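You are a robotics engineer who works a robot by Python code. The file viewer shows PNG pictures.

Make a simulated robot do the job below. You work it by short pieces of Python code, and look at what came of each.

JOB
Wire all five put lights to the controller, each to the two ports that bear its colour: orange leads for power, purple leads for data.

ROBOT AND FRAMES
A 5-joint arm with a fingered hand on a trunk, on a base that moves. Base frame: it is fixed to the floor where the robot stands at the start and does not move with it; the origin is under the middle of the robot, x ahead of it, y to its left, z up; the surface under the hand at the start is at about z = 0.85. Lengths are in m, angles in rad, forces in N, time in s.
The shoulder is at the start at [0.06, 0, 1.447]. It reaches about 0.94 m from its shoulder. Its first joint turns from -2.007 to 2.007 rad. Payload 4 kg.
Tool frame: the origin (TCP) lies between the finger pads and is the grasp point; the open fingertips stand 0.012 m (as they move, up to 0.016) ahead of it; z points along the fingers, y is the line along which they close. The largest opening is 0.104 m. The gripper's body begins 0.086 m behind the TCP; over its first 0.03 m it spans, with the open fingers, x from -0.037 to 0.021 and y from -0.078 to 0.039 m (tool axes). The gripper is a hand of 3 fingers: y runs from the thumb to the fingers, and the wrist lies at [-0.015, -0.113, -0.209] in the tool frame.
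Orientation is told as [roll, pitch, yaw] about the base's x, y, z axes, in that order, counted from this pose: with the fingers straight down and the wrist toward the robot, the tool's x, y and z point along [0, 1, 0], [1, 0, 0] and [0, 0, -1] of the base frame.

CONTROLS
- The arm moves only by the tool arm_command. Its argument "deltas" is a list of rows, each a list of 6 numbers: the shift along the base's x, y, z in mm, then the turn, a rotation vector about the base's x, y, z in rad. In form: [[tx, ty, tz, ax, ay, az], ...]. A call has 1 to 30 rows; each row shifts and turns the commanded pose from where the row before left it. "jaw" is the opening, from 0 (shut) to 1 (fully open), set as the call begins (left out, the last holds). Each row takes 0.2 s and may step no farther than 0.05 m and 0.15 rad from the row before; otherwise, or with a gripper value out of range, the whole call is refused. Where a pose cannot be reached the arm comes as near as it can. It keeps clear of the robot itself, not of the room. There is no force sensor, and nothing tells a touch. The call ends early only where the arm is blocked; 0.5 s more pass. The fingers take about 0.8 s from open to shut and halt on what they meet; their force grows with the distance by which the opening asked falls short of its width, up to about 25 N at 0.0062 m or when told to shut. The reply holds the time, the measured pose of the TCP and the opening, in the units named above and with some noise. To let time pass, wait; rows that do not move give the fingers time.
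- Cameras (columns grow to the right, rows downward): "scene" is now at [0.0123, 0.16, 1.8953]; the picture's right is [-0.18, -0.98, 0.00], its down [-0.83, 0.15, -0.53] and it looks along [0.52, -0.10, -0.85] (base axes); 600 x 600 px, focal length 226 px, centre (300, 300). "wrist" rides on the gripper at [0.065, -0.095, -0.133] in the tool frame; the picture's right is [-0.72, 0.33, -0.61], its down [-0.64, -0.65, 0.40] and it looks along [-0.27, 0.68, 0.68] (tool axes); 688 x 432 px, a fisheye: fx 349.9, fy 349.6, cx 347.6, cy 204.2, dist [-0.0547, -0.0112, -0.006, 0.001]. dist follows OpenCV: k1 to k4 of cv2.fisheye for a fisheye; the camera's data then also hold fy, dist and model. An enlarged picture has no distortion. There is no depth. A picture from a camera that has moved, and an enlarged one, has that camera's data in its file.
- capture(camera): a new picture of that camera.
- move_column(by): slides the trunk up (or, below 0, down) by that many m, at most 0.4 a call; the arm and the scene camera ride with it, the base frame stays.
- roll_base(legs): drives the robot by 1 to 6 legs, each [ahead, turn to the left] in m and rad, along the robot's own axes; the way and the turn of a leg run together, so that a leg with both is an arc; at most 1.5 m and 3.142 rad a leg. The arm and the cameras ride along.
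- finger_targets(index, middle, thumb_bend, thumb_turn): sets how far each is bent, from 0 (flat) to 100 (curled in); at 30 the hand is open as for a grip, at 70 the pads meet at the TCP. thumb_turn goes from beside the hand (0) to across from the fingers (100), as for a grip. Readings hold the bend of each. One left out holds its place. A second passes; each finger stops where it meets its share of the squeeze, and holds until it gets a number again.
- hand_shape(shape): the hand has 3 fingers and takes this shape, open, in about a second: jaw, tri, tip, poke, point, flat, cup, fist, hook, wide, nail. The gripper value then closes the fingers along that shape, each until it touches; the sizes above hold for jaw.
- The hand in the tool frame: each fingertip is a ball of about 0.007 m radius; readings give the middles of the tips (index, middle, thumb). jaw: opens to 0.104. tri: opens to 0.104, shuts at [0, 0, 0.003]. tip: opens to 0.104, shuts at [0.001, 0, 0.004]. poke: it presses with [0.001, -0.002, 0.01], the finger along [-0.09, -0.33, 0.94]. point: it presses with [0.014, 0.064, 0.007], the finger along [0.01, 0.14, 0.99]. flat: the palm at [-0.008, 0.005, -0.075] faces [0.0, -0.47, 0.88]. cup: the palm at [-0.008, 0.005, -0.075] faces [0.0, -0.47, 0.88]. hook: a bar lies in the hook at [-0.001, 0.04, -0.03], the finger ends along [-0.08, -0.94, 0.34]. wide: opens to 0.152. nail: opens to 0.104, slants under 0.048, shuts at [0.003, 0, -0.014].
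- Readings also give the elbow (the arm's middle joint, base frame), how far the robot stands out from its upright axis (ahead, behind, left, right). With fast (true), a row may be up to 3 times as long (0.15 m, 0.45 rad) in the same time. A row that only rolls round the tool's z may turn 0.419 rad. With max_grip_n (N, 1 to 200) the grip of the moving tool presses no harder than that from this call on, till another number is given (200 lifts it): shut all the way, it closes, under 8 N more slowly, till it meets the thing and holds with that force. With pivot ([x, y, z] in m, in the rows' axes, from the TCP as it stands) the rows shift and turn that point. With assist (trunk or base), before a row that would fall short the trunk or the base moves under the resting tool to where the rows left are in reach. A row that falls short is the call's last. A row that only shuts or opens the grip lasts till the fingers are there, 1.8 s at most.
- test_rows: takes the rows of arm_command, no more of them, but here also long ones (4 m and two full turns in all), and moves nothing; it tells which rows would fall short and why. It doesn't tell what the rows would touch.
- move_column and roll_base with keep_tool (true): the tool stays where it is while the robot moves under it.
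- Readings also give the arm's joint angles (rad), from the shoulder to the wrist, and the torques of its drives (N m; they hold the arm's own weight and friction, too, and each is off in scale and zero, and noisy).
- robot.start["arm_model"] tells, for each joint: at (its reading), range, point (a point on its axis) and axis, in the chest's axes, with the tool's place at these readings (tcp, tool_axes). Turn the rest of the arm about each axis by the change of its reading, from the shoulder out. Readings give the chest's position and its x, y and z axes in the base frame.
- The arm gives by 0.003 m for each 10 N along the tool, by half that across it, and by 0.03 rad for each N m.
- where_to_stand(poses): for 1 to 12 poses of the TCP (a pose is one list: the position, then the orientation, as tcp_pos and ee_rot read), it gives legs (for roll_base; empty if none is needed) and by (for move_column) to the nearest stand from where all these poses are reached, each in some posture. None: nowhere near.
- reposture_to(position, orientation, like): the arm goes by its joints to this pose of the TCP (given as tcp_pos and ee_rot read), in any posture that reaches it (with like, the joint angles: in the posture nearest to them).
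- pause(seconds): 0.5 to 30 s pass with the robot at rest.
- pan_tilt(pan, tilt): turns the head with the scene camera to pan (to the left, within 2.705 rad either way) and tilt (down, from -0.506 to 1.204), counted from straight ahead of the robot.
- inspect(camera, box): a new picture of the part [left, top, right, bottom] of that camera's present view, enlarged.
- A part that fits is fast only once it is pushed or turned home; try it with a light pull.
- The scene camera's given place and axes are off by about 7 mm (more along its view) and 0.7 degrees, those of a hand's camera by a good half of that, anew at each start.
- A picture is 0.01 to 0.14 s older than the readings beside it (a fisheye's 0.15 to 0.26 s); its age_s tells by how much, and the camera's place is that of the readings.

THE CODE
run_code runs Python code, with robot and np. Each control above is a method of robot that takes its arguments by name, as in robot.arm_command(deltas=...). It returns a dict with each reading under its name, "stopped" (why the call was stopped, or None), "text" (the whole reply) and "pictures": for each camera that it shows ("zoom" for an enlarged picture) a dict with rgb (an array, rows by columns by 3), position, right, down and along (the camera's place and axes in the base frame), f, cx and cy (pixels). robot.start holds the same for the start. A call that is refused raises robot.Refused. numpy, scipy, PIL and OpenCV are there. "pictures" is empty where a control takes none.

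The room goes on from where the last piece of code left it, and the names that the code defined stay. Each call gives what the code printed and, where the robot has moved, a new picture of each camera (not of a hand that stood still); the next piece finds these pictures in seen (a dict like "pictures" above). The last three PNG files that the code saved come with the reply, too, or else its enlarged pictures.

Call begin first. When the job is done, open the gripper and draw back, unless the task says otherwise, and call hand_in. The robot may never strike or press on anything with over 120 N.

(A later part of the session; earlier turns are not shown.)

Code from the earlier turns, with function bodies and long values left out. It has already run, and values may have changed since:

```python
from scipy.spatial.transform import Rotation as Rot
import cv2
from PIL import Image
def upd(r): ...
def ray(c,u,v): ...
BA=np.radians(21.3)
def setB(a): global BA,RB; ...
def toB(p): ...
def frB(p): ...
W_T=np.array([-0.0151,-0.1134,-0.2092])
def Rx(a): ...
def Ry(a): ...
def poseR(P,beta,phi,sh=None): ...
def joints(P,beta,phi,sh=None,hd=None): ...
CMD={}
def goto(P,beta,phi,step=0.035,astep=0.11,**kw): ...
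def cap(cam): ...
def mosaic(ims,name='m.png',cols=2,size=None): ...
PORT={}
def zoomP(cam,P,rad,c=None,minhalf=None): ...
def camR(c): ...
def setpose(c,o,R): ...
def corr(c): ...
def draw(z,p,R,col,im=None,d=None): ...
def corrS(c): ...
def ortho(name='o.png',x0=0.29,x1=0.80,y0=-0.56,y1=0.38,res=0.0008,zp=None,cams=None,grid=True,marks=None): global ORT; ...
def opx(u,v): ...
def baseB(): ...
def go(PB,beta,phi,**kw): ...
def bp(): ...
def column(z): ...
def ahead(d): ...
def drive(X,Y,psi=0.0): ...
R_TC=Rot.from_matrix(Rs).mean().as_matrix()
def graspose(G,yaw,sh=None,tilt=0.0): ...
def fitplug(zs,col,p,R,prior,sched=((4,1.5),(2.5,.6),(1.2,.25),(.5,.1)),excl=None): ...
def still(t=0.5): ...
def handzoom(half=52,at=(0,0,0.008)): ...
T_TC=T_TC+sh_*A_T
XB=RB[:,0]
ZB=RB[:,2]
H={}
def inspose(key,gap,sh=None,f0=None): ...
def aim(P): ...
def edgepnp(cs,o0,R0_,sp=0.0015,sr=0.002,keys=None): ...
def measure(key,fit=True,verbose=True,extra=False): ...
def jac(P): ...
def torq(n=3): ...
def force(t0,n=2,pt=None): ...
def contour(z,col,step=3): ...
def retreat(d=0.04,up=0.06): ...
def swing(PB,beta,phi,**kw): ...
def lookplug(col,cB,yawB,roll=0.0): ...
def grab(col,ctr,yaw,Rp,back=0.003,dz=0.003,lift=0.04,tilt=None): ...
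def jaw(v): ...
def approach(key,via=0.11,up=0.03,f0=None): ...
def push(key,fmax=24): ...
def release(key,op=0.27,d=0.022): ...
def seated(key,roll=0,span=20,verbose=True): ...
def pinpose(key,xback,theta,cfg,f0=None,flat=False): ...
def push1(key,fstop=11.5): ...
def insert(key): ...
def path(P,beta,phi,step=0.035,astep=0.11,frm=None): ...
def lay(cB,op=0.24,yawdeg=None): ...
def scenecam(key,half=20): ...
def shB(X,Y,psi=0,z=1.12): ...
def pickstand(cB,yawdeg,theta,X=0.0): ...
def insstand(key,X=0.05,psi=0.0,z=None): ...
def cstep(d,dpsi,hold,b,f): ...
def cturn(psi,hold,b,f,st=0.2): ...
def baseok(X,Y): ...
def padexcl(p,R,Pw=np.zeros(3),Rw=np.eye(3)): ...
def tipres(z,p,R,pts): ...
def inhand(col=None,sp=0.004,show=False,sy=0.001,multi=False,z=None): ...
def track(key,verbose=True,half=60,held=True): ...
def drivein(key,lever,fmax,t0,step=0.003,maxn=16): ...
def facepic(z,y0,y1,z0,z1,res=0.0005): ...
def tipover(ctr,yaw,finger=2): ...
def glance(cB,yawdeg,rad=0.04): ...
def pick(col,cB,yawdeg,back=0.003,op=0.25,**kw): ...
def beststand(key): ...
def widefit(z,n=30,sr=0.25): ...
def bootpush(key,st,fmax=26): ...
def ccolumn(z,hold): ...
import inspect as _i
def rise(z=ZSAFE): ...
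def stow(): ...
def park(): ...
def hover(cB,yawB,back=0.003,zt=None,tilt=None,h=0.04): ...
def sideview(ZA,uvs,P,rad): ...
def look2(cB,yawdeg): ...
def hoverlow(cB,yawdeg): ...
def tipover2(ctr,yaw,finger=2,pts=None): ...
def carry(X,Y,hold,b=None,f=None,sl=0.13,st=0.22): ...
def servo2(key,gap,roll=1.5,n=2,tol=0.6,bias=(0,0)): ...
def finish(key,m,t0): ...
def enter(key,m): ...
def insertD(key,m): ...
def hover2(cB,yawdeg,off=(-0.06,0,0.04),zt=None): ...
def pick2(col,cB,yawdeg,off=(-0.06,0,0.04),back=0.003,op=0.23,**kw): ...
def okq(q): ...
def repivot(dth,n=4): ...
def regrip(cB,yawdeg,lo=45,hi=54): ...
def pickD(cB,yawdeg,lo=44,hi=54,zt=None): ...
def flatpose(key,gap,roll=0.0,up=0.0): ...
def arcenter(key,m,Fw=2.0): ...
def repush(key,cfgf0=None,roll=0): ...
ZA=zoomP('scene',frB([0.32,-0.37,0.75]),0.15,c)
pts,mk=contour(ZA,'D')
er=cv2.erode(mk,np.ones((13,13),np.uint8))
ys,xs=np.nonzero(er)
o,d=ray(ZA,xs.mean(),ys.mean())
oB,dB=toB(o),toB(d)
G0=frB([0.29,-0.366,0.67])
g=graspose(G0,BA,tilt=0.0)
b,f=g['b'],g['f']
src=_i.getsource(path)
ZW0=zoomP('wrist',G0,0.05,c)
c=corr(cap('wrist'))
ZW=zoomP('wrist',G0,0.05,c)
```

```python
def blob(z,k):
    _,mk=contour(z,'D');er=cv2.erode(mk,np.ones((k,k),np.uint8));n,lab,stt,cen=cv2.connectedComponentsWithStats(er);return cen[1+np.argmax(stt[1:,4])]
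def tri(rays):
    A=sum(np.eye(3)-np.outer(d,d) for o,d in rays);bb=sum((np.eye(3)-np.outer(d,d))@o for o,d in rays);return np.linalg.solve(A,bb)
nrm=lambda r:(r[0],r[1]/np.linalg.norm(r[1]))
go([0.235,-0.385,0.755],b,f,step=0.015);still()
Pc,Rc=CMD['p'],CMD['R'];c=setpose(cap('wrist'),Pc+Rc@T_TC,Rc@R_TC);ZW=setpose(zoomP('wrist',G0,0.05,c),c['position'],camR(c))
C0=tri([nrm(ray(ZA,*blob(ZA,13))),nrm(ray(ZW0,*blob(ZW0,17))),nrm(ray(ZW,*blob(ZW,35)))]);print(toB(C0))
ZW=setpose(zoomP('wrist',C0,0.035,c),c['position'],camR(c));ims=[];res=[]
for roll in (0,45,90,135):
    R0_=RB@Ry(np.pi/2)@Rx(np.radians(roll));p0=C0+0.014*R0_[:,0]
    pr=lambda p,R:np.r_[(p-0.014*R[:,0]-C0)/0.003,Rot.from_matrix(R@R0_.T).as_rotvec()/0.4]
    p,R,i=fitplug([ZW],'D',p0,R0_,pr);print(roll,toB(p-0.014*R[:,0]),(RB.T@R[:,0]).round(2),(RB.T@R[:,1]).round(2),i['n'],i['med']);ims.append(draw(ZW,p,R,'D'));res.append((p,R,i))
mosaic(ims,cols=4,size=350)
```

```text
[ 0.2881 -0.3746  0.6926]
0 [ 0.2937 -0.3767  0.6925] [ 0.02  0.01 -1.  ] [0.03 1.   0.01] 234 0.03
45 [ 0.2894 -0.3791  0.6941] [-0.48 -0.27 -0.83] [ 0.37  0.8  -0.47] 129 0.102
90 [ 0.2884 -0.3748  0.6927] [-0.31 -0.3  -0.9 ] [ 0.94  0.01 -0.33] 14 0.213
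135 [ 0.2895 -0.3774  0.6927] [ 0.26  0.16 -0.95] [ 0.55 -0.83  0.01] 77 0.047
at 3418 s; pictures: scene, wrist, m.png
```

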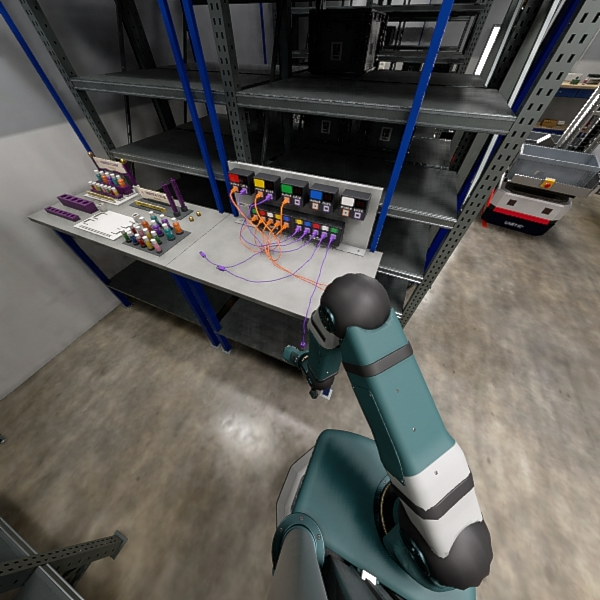

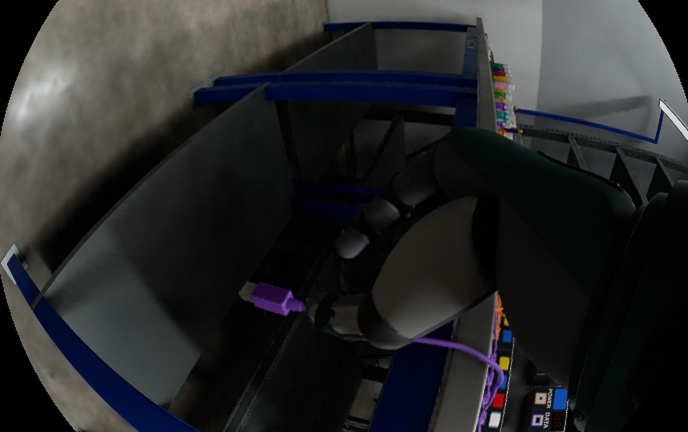

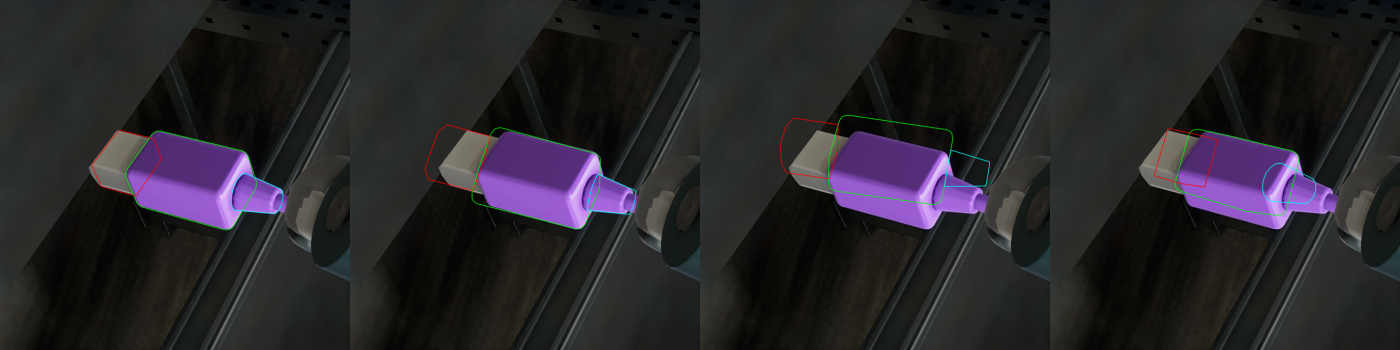

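```python
p,R,i=res[0];R=R@Rx(np.pi);C1=p-0.014*R[:,0]
g=graspose(C1+[0,0,0.003],BA,tilt=0.0);b,f=g['b'],g['f'];zt=g['R'][:,2]
goto(g['P']-0.03*zt+0.02*ZB,b,f,step=0.012);still()
Pc,Rc=CMD['p'],CMD['R'];c=setpose(cap('wrist'),Pc+Rc@T_TC,Rc@R_TC);Z2=setpose(zoomP('wrist',C1,0.035,c),c['position'],camR(c))
R0_=R.copy();pr=lambda p,R:np.r_[(p-0.014*R[:,0]-C1)/0.004,Rot.from_matrix(R@R0_.T).as_rotvec()/0.2]
p2,R2,i2=fitplug([Z2],'D',p,R,pr);print(toB(p2-0.014*R2[:,0]),(RB.T@R2).round(2),i2['n'],i2['med'])
p3,R3,i3=fitplug([ZW,Z2],'D',p,R,pr);print(toB(p3-0.014*R3[:,0]),(RB.T@R3).round(2),i3['n'],i3['med'])
mosaic([draw(Z2,p2,R2,'D'),draw(Z2,p3,R3,'D')],cols=2,size=500)
```

```text
[ 0.2955 -0.376   0.6919] [[ 0.01 -0.03 -1.  ]
 [ 0.   -1.    0.03]
 [-1.   -0.   -0.01]] 245 0.029
[ 0.2963 -0.3754  0.6913] [[ 0.   -0.05 -1.  ]
 [-0.   -1.    0.05]
 [-1.    0.   -0.  ]] 403 0.106
at 3420 s; pictures: scene, wrist, m.png
```

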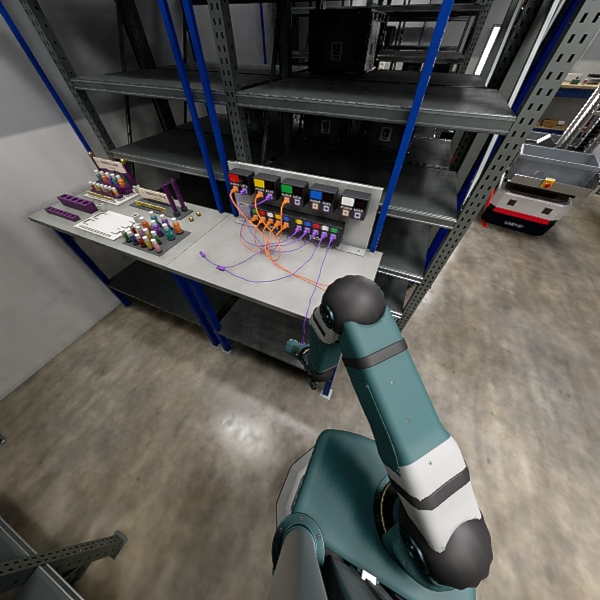

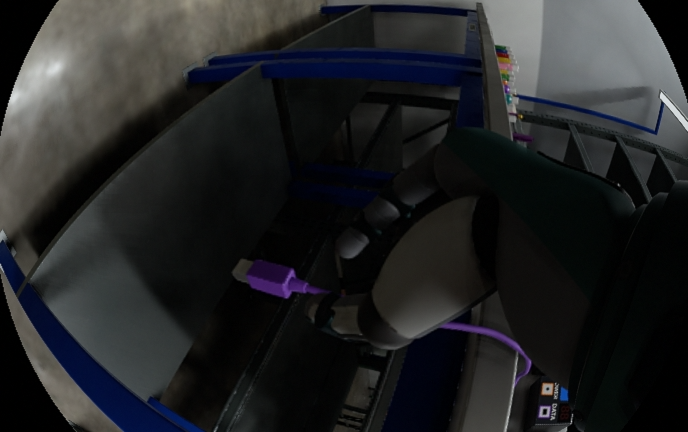

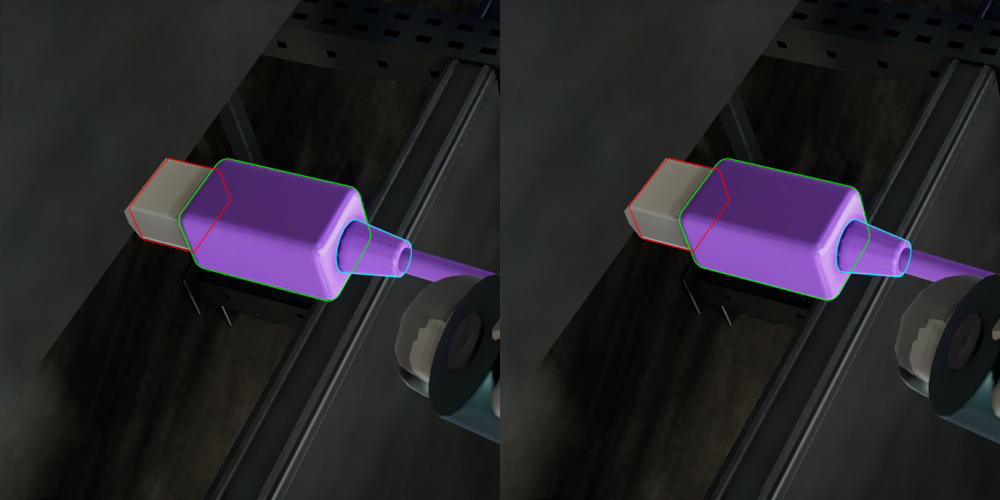

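```python
C2=(p2-0.014*R2[:,0]+p3-0.014*R3[:,0])/2;G=C2+frB([-0.002,0.0004,0.003])
g=graspose(G,BA,tilt=0.0);b,f=g['b'],g['f']
goto(g['P']-0.025*XB+0.008*ZB,b,f,step=0.008);goto(g['P'],b,f,step=0.005);still()
H.update(col='D',pt=CMD['R'].T@(C2+0.014*R2[:,0]-CMD['p']),Rt=CMD['R'].T@R2,pre=None,nref=0)
im0=handzoom()['rgb']
upd(robot.arm_command(deltas=[[0]*6],jaw=0.0,max_grip_n=14));still();print('expected',H['pt']*1000);inhand(show=True,sp=0.002,multi=True)
mosaic([im0,H['im']],cols=2,size=500)
```

```text
expected [10.1471 -0.3684 17.1092]
[11.1597 -3.3078 17.3949] n 205 0.034 width 0.0136
held: theta 47.3 skew -3.3 roll -1.0 pinch in plug frame [-17.9618  -0.5608   2.4788]
at 3425 s; pictures: scene, wrist, m.png
```

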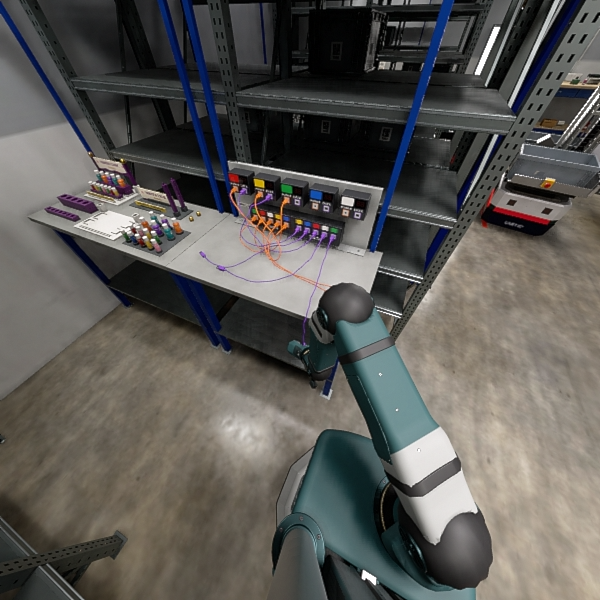

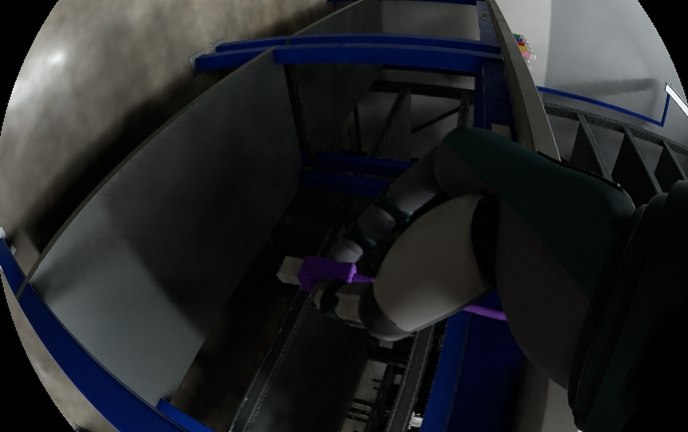

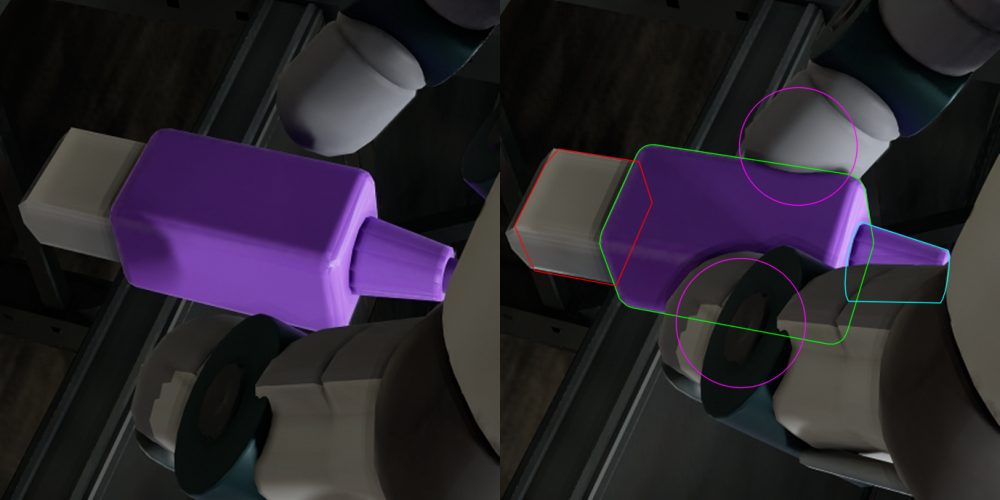

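```python
HP=np.array([[x,y,z] for x in(-0.037,0.024) for y in(-0.078,0.041) for z in(-0.13,-0.08)]+[[x,y,z] for x in(-0.028,0.02) for y in(-0.045,0.041) for z in(-0.04,)]+[[x,y,0.012] for x in(-0.01,0.02) for y in(-0.02,0.02)]+[[0.02,0,0.028]])
W=[([0.27,-0.37,0.72],0.62,-0.85),([0.245,-0.35,0.77],0.6,-0.35),([0.23,-0.32,0.83],0.6,0.2),([0.235,-0.28,0.90],0.6,0.7),([0.29,-0.23,0.96],0.6,1.1),([0.42,-0.19,0.96],0.6,1.1)]
prev=(toB(CMD['p']),*bp());worst=0
for w in W:
    for t in np.linspace(0,1,8):
        p=prev[0]+(np.array(w[0])-prev[0])*t;bb=prev[1]+(w[1]-prev[1])*t;ff=prev[2]+(w[2]-prev[2])*t;R=poseR(frB(p),bb,ff)[0]
        pts=np.array([toB(frB(p)+R@h) for h in HP]+[toB(frB(p)+R@W_T)+[0.05,0,-0.05],toB(frB(p)+R@T_TC)+[0.03,0,-0.03]]);low=pts[pts[:,2]<0.87]
        assert okq(joints(frB(p),bb,ff))
        if len(low):worst=max(worst,low[:,0].max())
    print(w,round(worst,3));worst=0;prev=(np.array(w[0]),w[1],w[2])
ims=[]
for p,bb,ff in W:
    go(p,bb,ff,step=0.012,astep=0.09);ims.append(cap('wrist')['rgb'])
still();inhand(show=True);Image.fromarray(np.vstack([np.hstack(ims[1:3]),np.hstack(ims[3:5])])).save('m.png')
```

```text
([0.27, -0.37, 0.72], 0.62, -0.85) 0.307
([0.245, -0.35, 0.77], 0.6, -0.35) 0.287
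([0.23, -0.32, 0.83], 0.6, 0.2) 0.274
([0.235, -0.28, 0.9], 0.6, 0.7) 0.256
([0.29, -0.23, 0.96], 0.6, 1.1) 0
([0.42, -0.19, 0.96], 0.6, 1.1) 0
[11.6044 -2.002  18.5806] n 190 0.023 width 0.0121
held: theta 45.7 skew -0.9 roll 2.4 pinch in plug frame [-18.6405  -0.4483   3.612 ]
at 3437 s; pictures: scene, wrist, m.png
```

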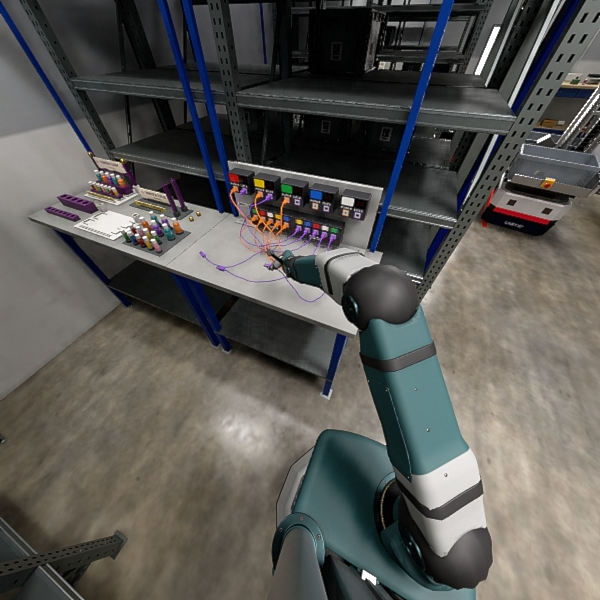

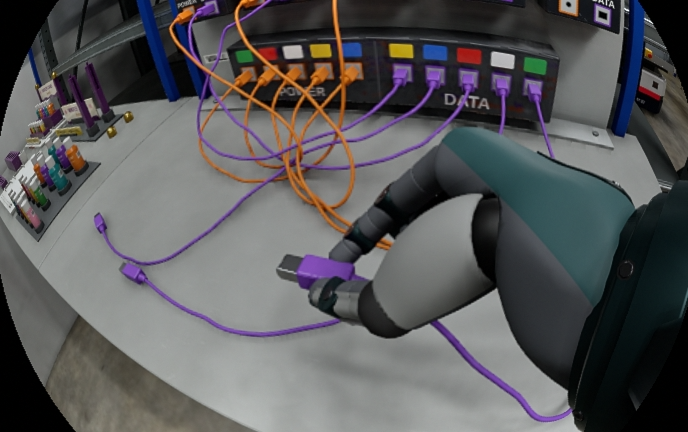

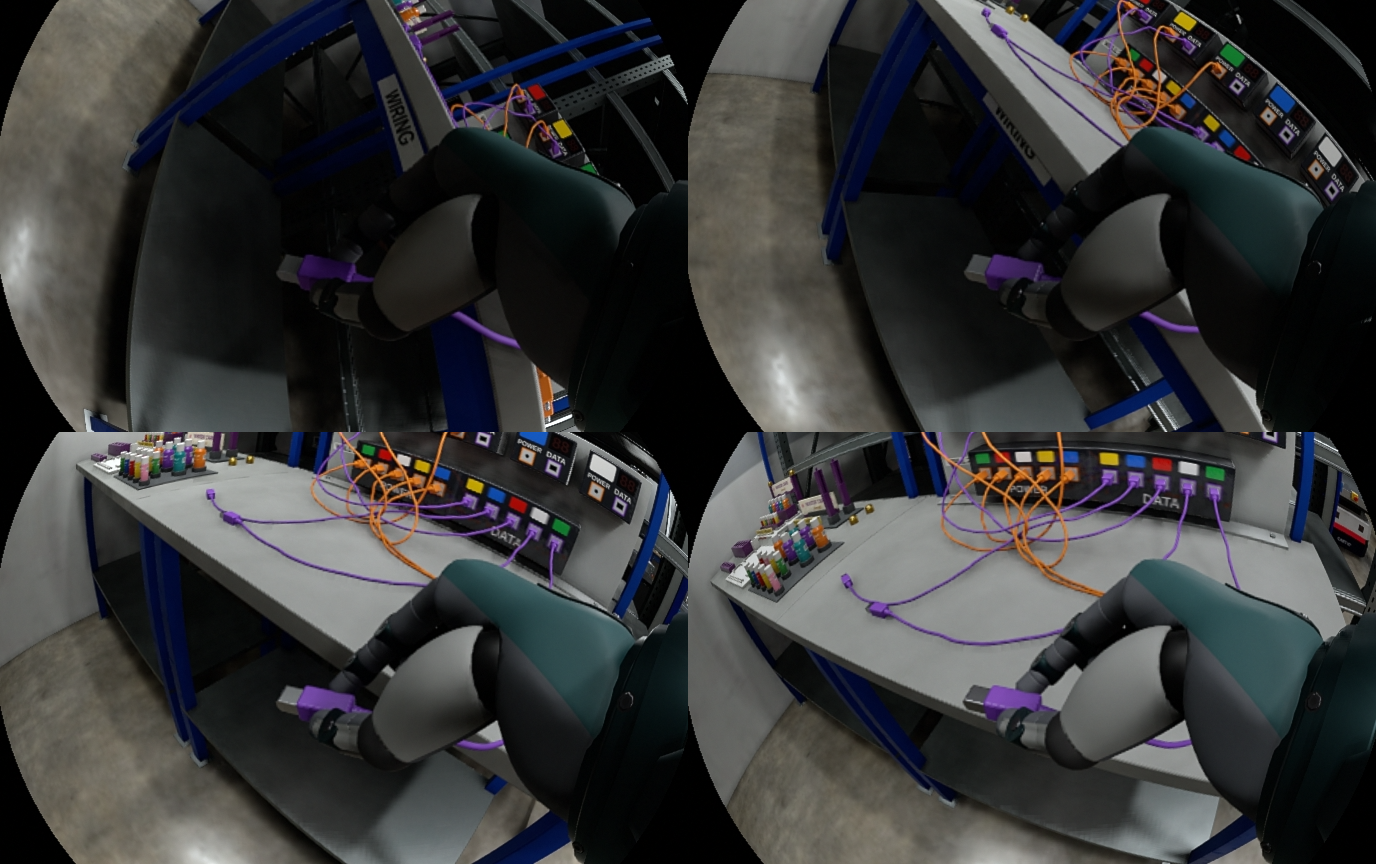

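```python
hold=[0.45,-0.17,0.96];go(hold,0.6,1.1,step=0.015)
cstep(0.055,0,hold,0.6,1.1);cstep(0.055,0,hold,0.6,1.1)
ccolumn(1.18,hold);Y,q=insstand('LDgrn',0.054)
Y=min(Y,toB(PORT['LDgrn'])[1]+0.58)
carry(0.054,Y,hold,0.6,1.1)
inhand(show=True);I=inspose('LDgrn',0);print(I['roll'],I['q'])
aim(frB([0.6,-0.15,0.93]));still()
```

```text
insert stand 0.054 0.479 q [0.8359 1.2458 0.     0.6166 0.     0.275  1.0151] cam [ 0.6824 -0.0465  1.1938]
!! None ['out of reach, approached as far as the arm can: row 2 (row 2: joint 3 at its end (1 is at the shoulder); short by 0.023 m and 0.052 rad)']
Traceback (most recent call last):
  File "code127", line 17, in carry
    c=[x for x in(np.pi/2,-np.pi/2) if valid(x,B[1]+s/2)];c.sort(key=lambda x:-int(valid(x,Y)));h=c[0];cturn(h,hold,b,f,st);continue
                                                                                                       ~~~~~^^^^^^^^^^^^^^^
  File "code61", line 10, in cturn
    n=int(np.ceil(abs(d)/st));cstep(0,d/n,hold,b,f)
                              ~~~~~^^^^^^^^^^^^^^^^
  File "code61", line 4, in cstep
    go([P[0],P[1],hold[2]],b,f,step=0.04,astep=0.13)
    ~~^^^^^^^^^^^^^^^^^^^^^^^^^^^^^^^^^^^^^^^^^^^^^^
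  File "code24", line 17, in go
    if r['bad']:raise RuntimeError('arm short')
                ^^^^^^^^^^^^^^^^^^^^^^^^^^^^^^^
RuntimeError: arm short
at 3501 s; pictures: scene, wrist
```

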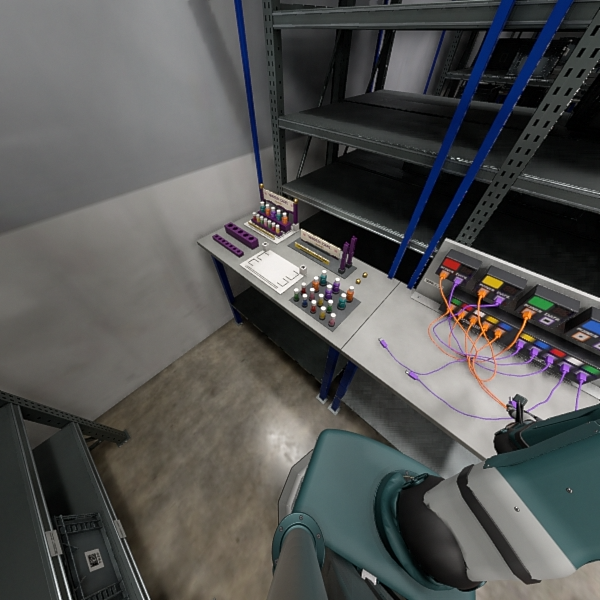

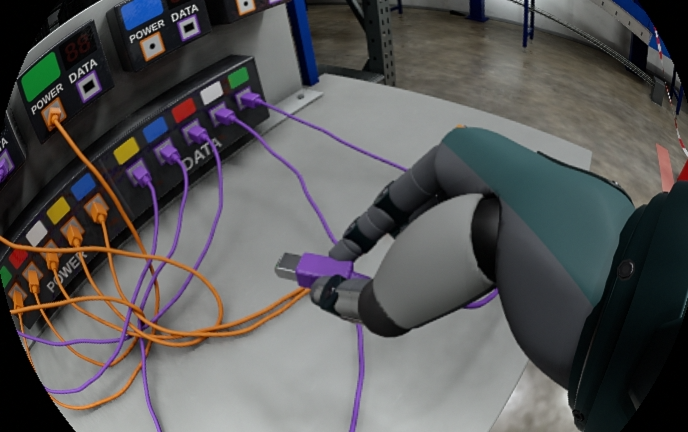

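```python
print(baseB(),toB(CMD['p']),bp())
h2=[0.49,-0.30,0.99];go(h2,0.55,1.1,step=0.015,astep=0.06)
cturn(-np.pi/2,h2,0.55,1.1,0.22);print(baseB())
cstep(-0.12,0,[0.48,-0.24,0.98],0.57,1.1)
hold=[0.46,-0.17,0.97]
def carryrest(X,Y,hold,b,f):
    for _ in range(20):
        B=baseB();rem=Y-B[1]
        if abs(rem)<0.008:break
        cstep(rem/np.ceil(abs(rem)/0.13)/np.sin(B[2]),0,hold,b,f)
    cturn(0.0,hold,b,f,0.22);B=baseB();n=int(np.ceil(abs(X-B[0])/0.1))
    for _ in range(n):cstep((X-B[0])/n,0,hold,b,f)
    go(hold,b,f);print('base',baseB())
carryrest(0.054,Y,hold,0.6,1.1)
inhand(show=True);I=inspose('LDgrn',0);print(I['roll'],I['q'])
aim(frB([0.6,-0.15,0.93]));still()
```

```text
[-0.0344 -0.0416  0.3112] [ 0.4485 -0.1747  0.96  ] (np.float64(0.6024427562517132), np.float64(1.106338582928681))
[-0.0343 -0.041  -1.5709]
base [ 0.0536  0.4345 -0.0014]
[13.9992 -0.7498 19.1397] n 179 0.035 width 0.0108
held: theta 43.1 skew -1.4 roll 3.2 pinch in plug frame [-20.3739   0.4764   3.0047]
3.9194832053092616 [0.8068 1.064  0.     0.9425 0.     0.1841 1.0275]
at 3566 s; pictures: scene, wrist, 4993_zoom.png
```

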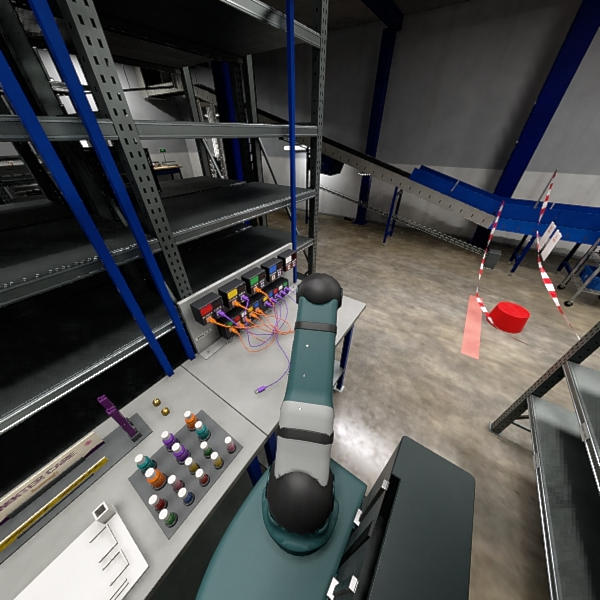

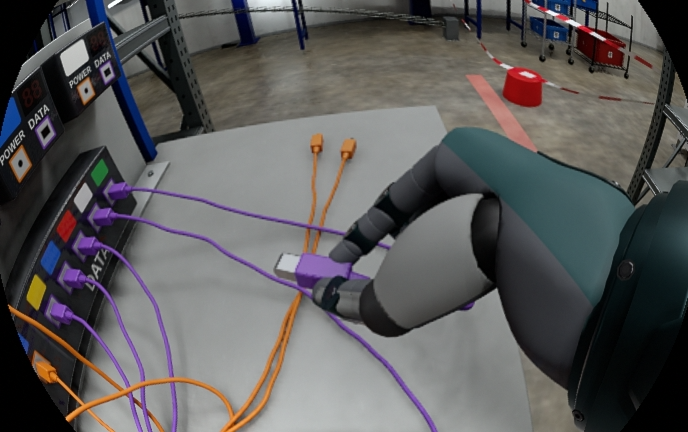

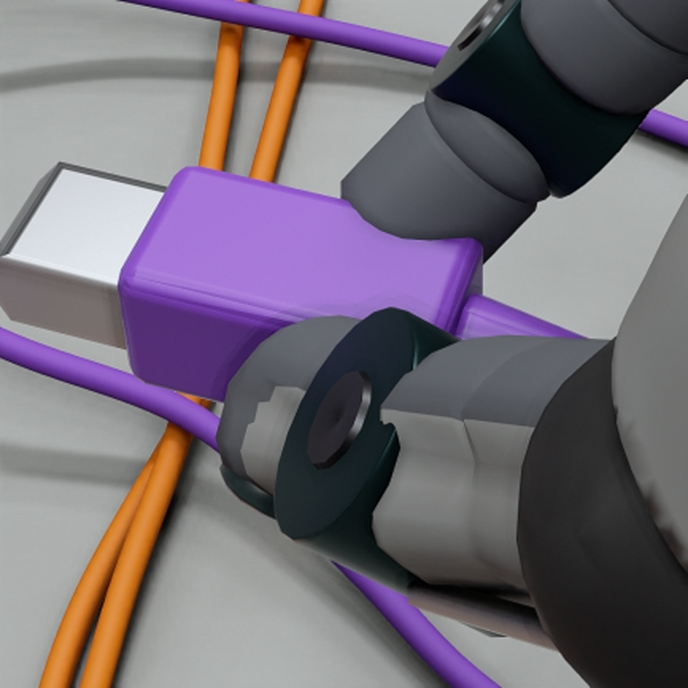

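```python
key='LDgrn'
go([0.48,-0.16,1.08],*bp(),step=0.02)
approach(key,via=0.09,up=0.015)
m=servo2(key,0.004,roll=1.5)
if np.abs(m['tip'][1:]).max()<1.2 and abs(m['ang'][0])<4 and abs(m['ang'][1])<10:print(insertD(key,m))
else:Image.fromarray(H['im']).save('v.png')
```

```text
roll 3.9 e 0.0683 q [0.8066 1.064  0.     0.9425 0.     0.1841 1.0275] cam [ 0.6746 -0.0535  1.199 ]
tip [-13.98  -1.87  -0.79] front [-25.97  -2.31  -0.99] rpy [ 3.8 -0.9  2.1] edges 55 0.59 fit 180 off [-1.5 -1.9 -1.4]
tip [-4.5   0.69  1.28] front [-16.33   0.85  -0.76] rpy [ 0.6 -9.8 -0.8] edges 41 0.51 fit 169 off [-1.8 -1.2 -0.9]
tip [-3.92 -0.46 -0.08] front [-15.73  -0.27  -2.15] rpy [  0.4 -10.   -0.9] edges 42 0.4 fit 172 off [-1.7 -1.6 -1. ]
[ 0.5  0.  -0.2] [ 1.5  1.  -0.1] [ 3.7  0.3 -0.3] 
tip [ 0.83  0.27 -0.12] front [-10.96   0.51  -2.36] rpy [ -1.1 -10.8  -1.1] edges 45 0.52 fit 172 off [-2.6 -1.  -0.8]
[ 5.   0.4 -0.3] [4.4 1.3 0.4] [5.4 1.4 0.1] [ 5.   0.4 -0.1] [ 5.6 -0.3  0.1] 
tip [5.01 0.19 2.54] front [-6.93  0.4   1.31] rpy [ 0.9 -5.9 -1. ] edges 58 0.8 fit 116 off [-3.3 -0.8 -1.2]
[4.9 1.4 1.1] [6.6 0.8 1.1] 
tip [5.92 0.16 3.27] front [-6.05  0.2   2.36] rpy [-0.6 -4.3 -0.2] edges 57 0.79 fit 89 off [-3.8 -1.2 -1.8]
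2.5 [0. 0.] F [9.9 0.6 1.7]   x -5.27 rpy [0.5 3.3 2.3] n 111
2.5 [ 0.6 -0.9] F [11.5  1.2  0.9]   x -5.09 rpy [0.2 3.3 1.9] n 118
2.5 [ 0.5 -0.9] F [10.5  1.7  0.7]   x -4.29 rpy [0.1 2.9 0.8] n 120
2.5 [ 0.  -0.8] F [11.9  1.5  0.2]   x -4.04 rpy [1.3 2.4 1.5] n 112
1.2 [ 0.4 -0.7] F [ 6.5  2.  -0.1]   x -2.06 rpy [ 1.5  0.6 -0.4] n 97
2.5 [-0. -0.] F [ 8.4  1.3 -0.7]   x -1.86 rpy [1.6 0.8 0.1] n 101
2.5 [ 0. -0.] F [8.4 1.7 0. ]   x -0.16 rpy [2.3 1.1 1.2] n 87
2.5 [ 0.3 -0.3] F [11.3  1.3 -0.5]   x -0.1 rpy [2.  1.3 0.3] n 85
pull [-3.9  2.6 -1.3]   x -0.3 rpy [ 1.1 -0.7 -1. ] n 100
LDgrn SEAT front [-0.12  0.18 -0.18] rpy [ 1.  -0.7 -0.2] n 204 0.03 edges 55
True
at 3620 s; pictures: scene, wrist, m.png
```

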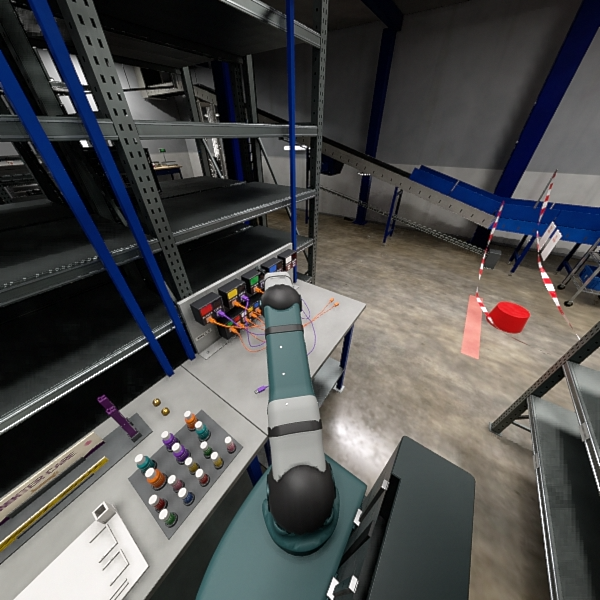

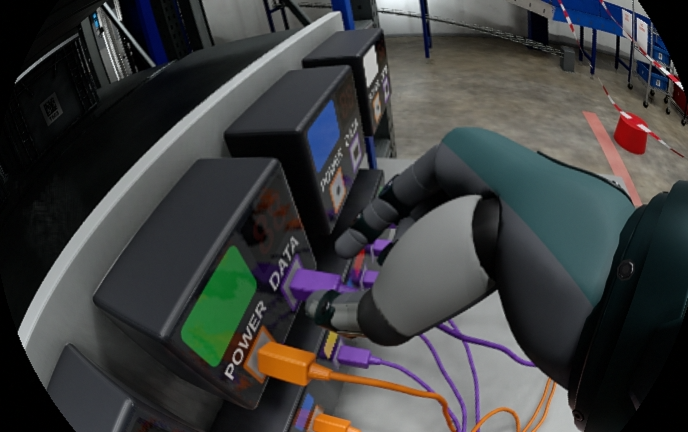

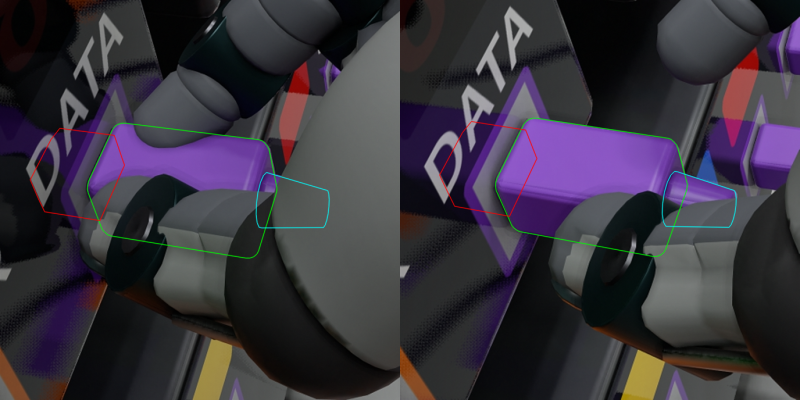

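```python
b,f=bp();goto(CMD['p']-CMD['R']@np.array([0,0,0.02]),b,f,step=0.01);st=seated('LPgrn',-40,50);Image.fromarray(st['im']).save('a.png')
retreat(0.02,0.03);stow()
def insertD(key,m):
    m=arcenter(key,m) if (H['col']=='D' and abs(m['ang'][1])>4) else enter(key,m)
    return False if m is None else finish(key,m,H['t0'])
Y,g=pickstand([0.457,0.205],66,49,-0.04)
drive(-0.04,Y,0.0);stow();column(1.07);park();ortho()
```

```text
LPgrn SEAT front [-1.81  0.71  1.17] rpy [-52.6   1.3  -0.8] n 226 0.077 edges 62
stand -0.04 -0.02 theta 48.9 cfg 1 q [-0.3894  0.9381  0.      2.3227  0.     -1.1022  1.1297] camz 1.005
base [-0.04   -0.017   0.0003] [-0.0324, -0.0301, 0.372] [-0.0312, -0.0303, 1.1784]
at 3654 s; pictures: scene, wrist, a.png, o.png
```

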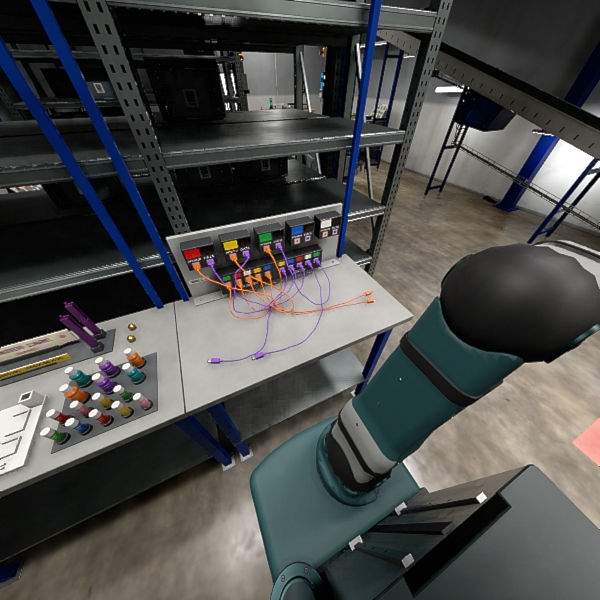

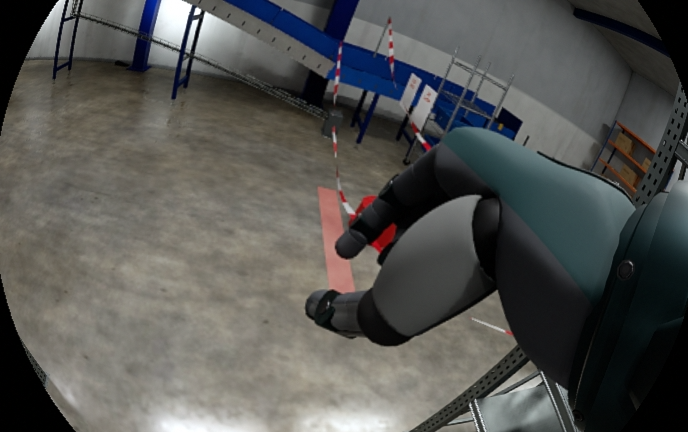

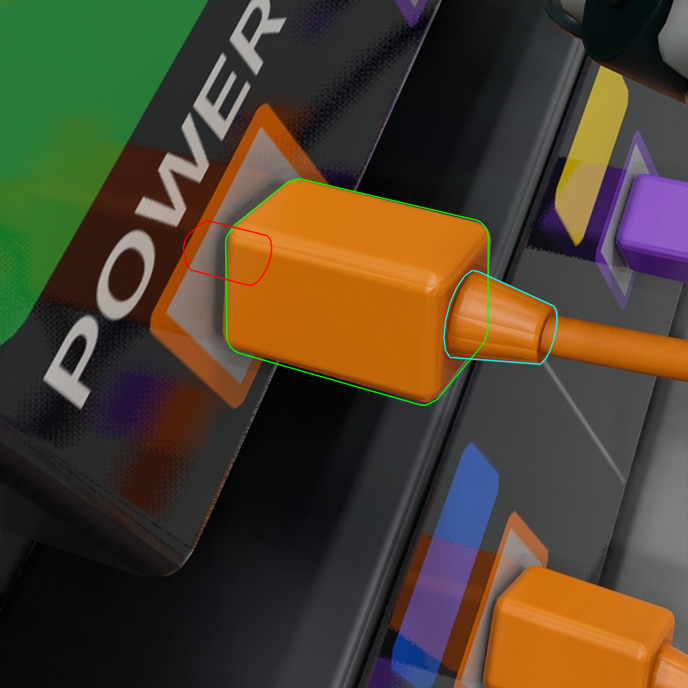

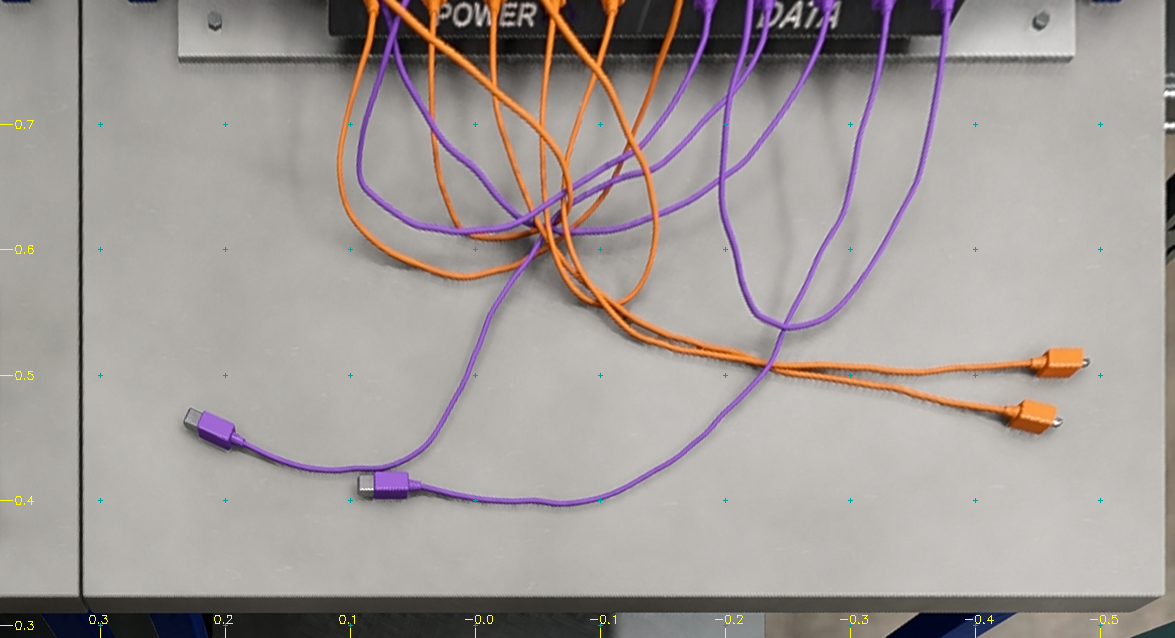

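```python
cB=opx(216,429);print(cB)
ok=pickD(cB,65);print(ok)
if ok:print(insstand('LDblu',0.054,z=1.18))
```

```text
[0.4568 0.2072]
grasp theta 51.0 cfg 1 q [-0.3851  0.5668  0.      2.4711  0.     -0.9056  1.1591] cam z 1.003
!! None ['out of reach, approached as far as the arm can: row 23 (row 23: joint 2 at its end (1 is at the shoulder); short by 0.011 m and 0.017 rad)']
Traceback (most recent call last):
  File "code162", line 5, in pickD
    jaw(0.23);hover(cB,np.radians(yawdeg),zt=zt)
              ~~~~~^^^^^^^^^^^^^^^^^^^^^^^^^^^^^
  File "code111", line 15, in hover
    return _hover0(cB,yawB,back,ZSAFE if zt is None else zt,tilt,h)
  File "code51", line 15, in hover
    swing([*toB(Ph)[:2],top],g['b'],g['f'])
    ~~~~~^^^^^^^^^^^^^^^^^^^^^^^^^^^^^^^^^^
  File "code40", line 25, in swing
    if run(ps,**kw)['bad']:raise RuntimeError('swing')
                           ^^^^^^^^^^^^^^^^^^^^^^^^^^^
RuntimeError: swing
at 3659 s; pictures: scene, wrist
```

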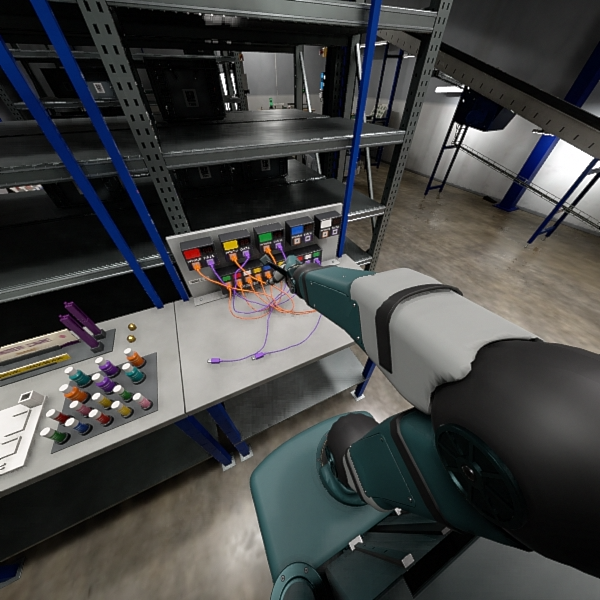

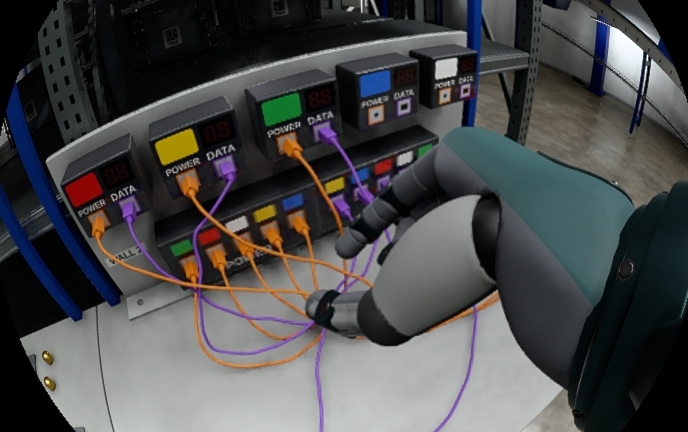

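```python
src2=src.replace("or C[2]<ZT+0.033 or","or (C[2]<ZT+0.033 and C[0]>0.26) or").replace("not(0.3<q[3]<2.6)","not(0.3<q[3]<2.575) or q[1]<-0.32");exec(src2)
ahead(-0.09);b,f=bp();p=toB(CMD['p']);go([p[0]+0.08,p[1],p[2]],b,f)
Y,g=pickstand(cB,65,48.5,-0.13);drive(-0.13,Y,0.0)
ok=pickD(cB,65);print(ok)
if ok:print(insstand('LDblu',0.054,z=1.18))
```

```text
stand -0.13 -0.04 theta 48.1 cfg 1 q [-0.3661  0.6426  0.      2.1708  0.     -0.6447  1.1179] camz 1.006
base [-0.1298 -0.0398  0.0036] [-0.1081, -0.0829, 0.375] [-0.1067, -0.0839, 1.0709]
grasp theta 48.0 cfg 1 q [-0.3622  0.6445  0.      2.1706  0.     -0.645   1.1164] cam z 1.006
plug [0.4545 0.2079 0.8585] yaw 65.8 tilt [ 0.7 -0.6] 256 0.05
plug [0.4535 0.2071 0.8596] yaw 65.1 tilt [-0.6 57.2] 213 0.035
theta would be 47.0 [-0.3691  0.6416  0.      2.1632  0.     -0.6222  1.1014]
down to -0.0005 F [-2.1 -1.3 -1.2]
expected [10.0362 -0.2841 17.214 ]
[10.4064 -3.101  18.3238] n 170 0.034 width 0.011
held: theta 46.7 skew -1.4 roll -2.7 pinch in plug frame [-17.8167   0.0726   2.582 ]
True
insert stand 0.054 0.293 q [0.7959 1.0797 0.     0.9198 0.     0.1914 1.1036] cam [ 0.6818 -0.1951  1.2016]
(0.2929066118829282, array([0.7959, 1.0797, 0.    , 0.9198, 0.    , 0.1914, 1.1036]))
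at 3690 s; pictures: scene, wrist, m.png
```

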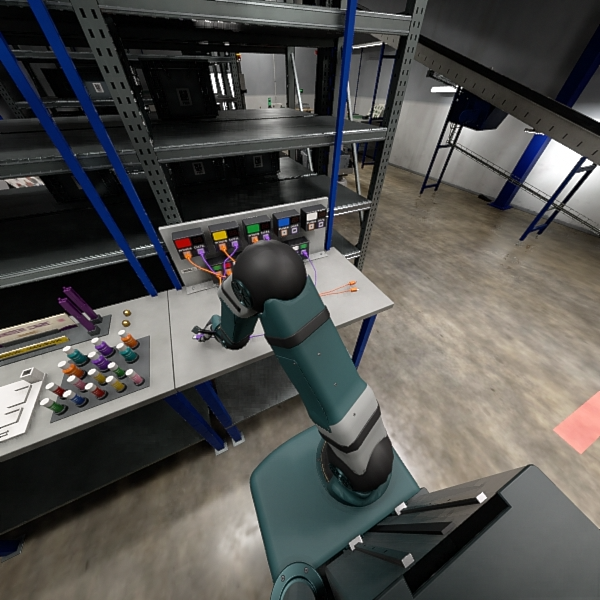

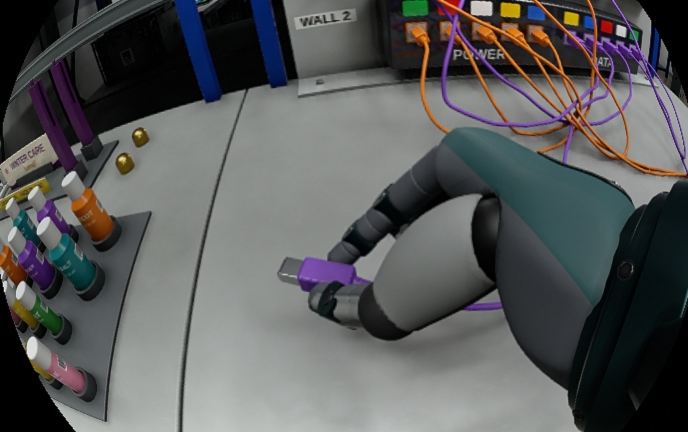

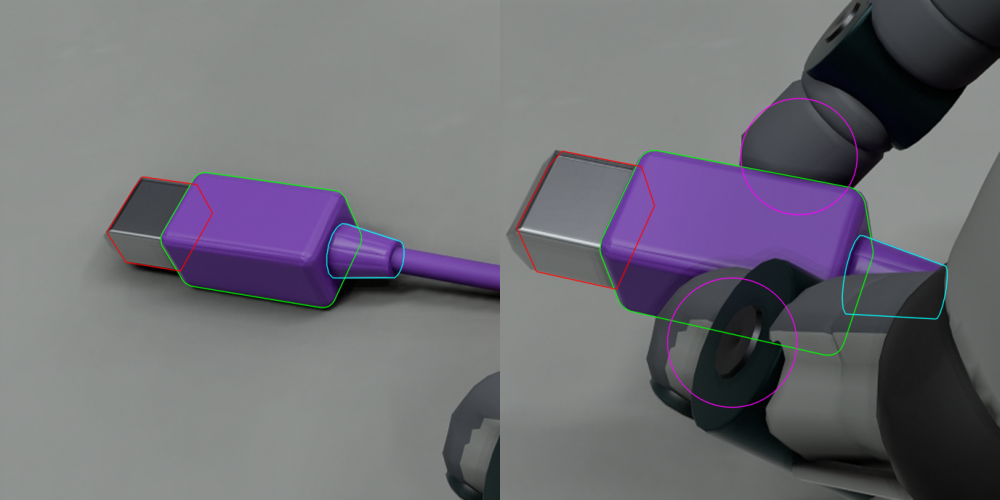

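```python
hold=[0.45,-0.08,0.97]
go([0.45,0.16,0.96],*bp(),step=0.015);go(hold,0.6,1.1,step=0.015);inhand(show=True)
ccolumn(1.18,hold)
carry(0.054,0.305,hold,0.6,1.1)
inhand(show=True);I=inspose('LDblu',0);print(I['roll'],I['q'])
aim(frB([0.6,-0.2,0.93]));still()
```

```text
[11.3415 -2.2953 17.883 ] n 179 0.024 width 0.011
held: theta 44.6 skew -0.9 roll -0.3 pinch in plug frame [-17.8616  -0.2805   2.7199]
base [ 0.0539  0.3025 -0.0008]
[12.7339 -3.3205 16.3396] n 206 0.032 width 0.0125
held: theta 39.6 skew -4.1 roll -0.2 pinch in plug frame [-18.1248  -0.2799   2.2387]
6.555935290116863 [0.8097 1.1475 0.     0.7277 0.     0.4316 1.0702]
at 3758 s; pictures: scene, wrist, 5194_zoom.png, 5245_zoom.png
```

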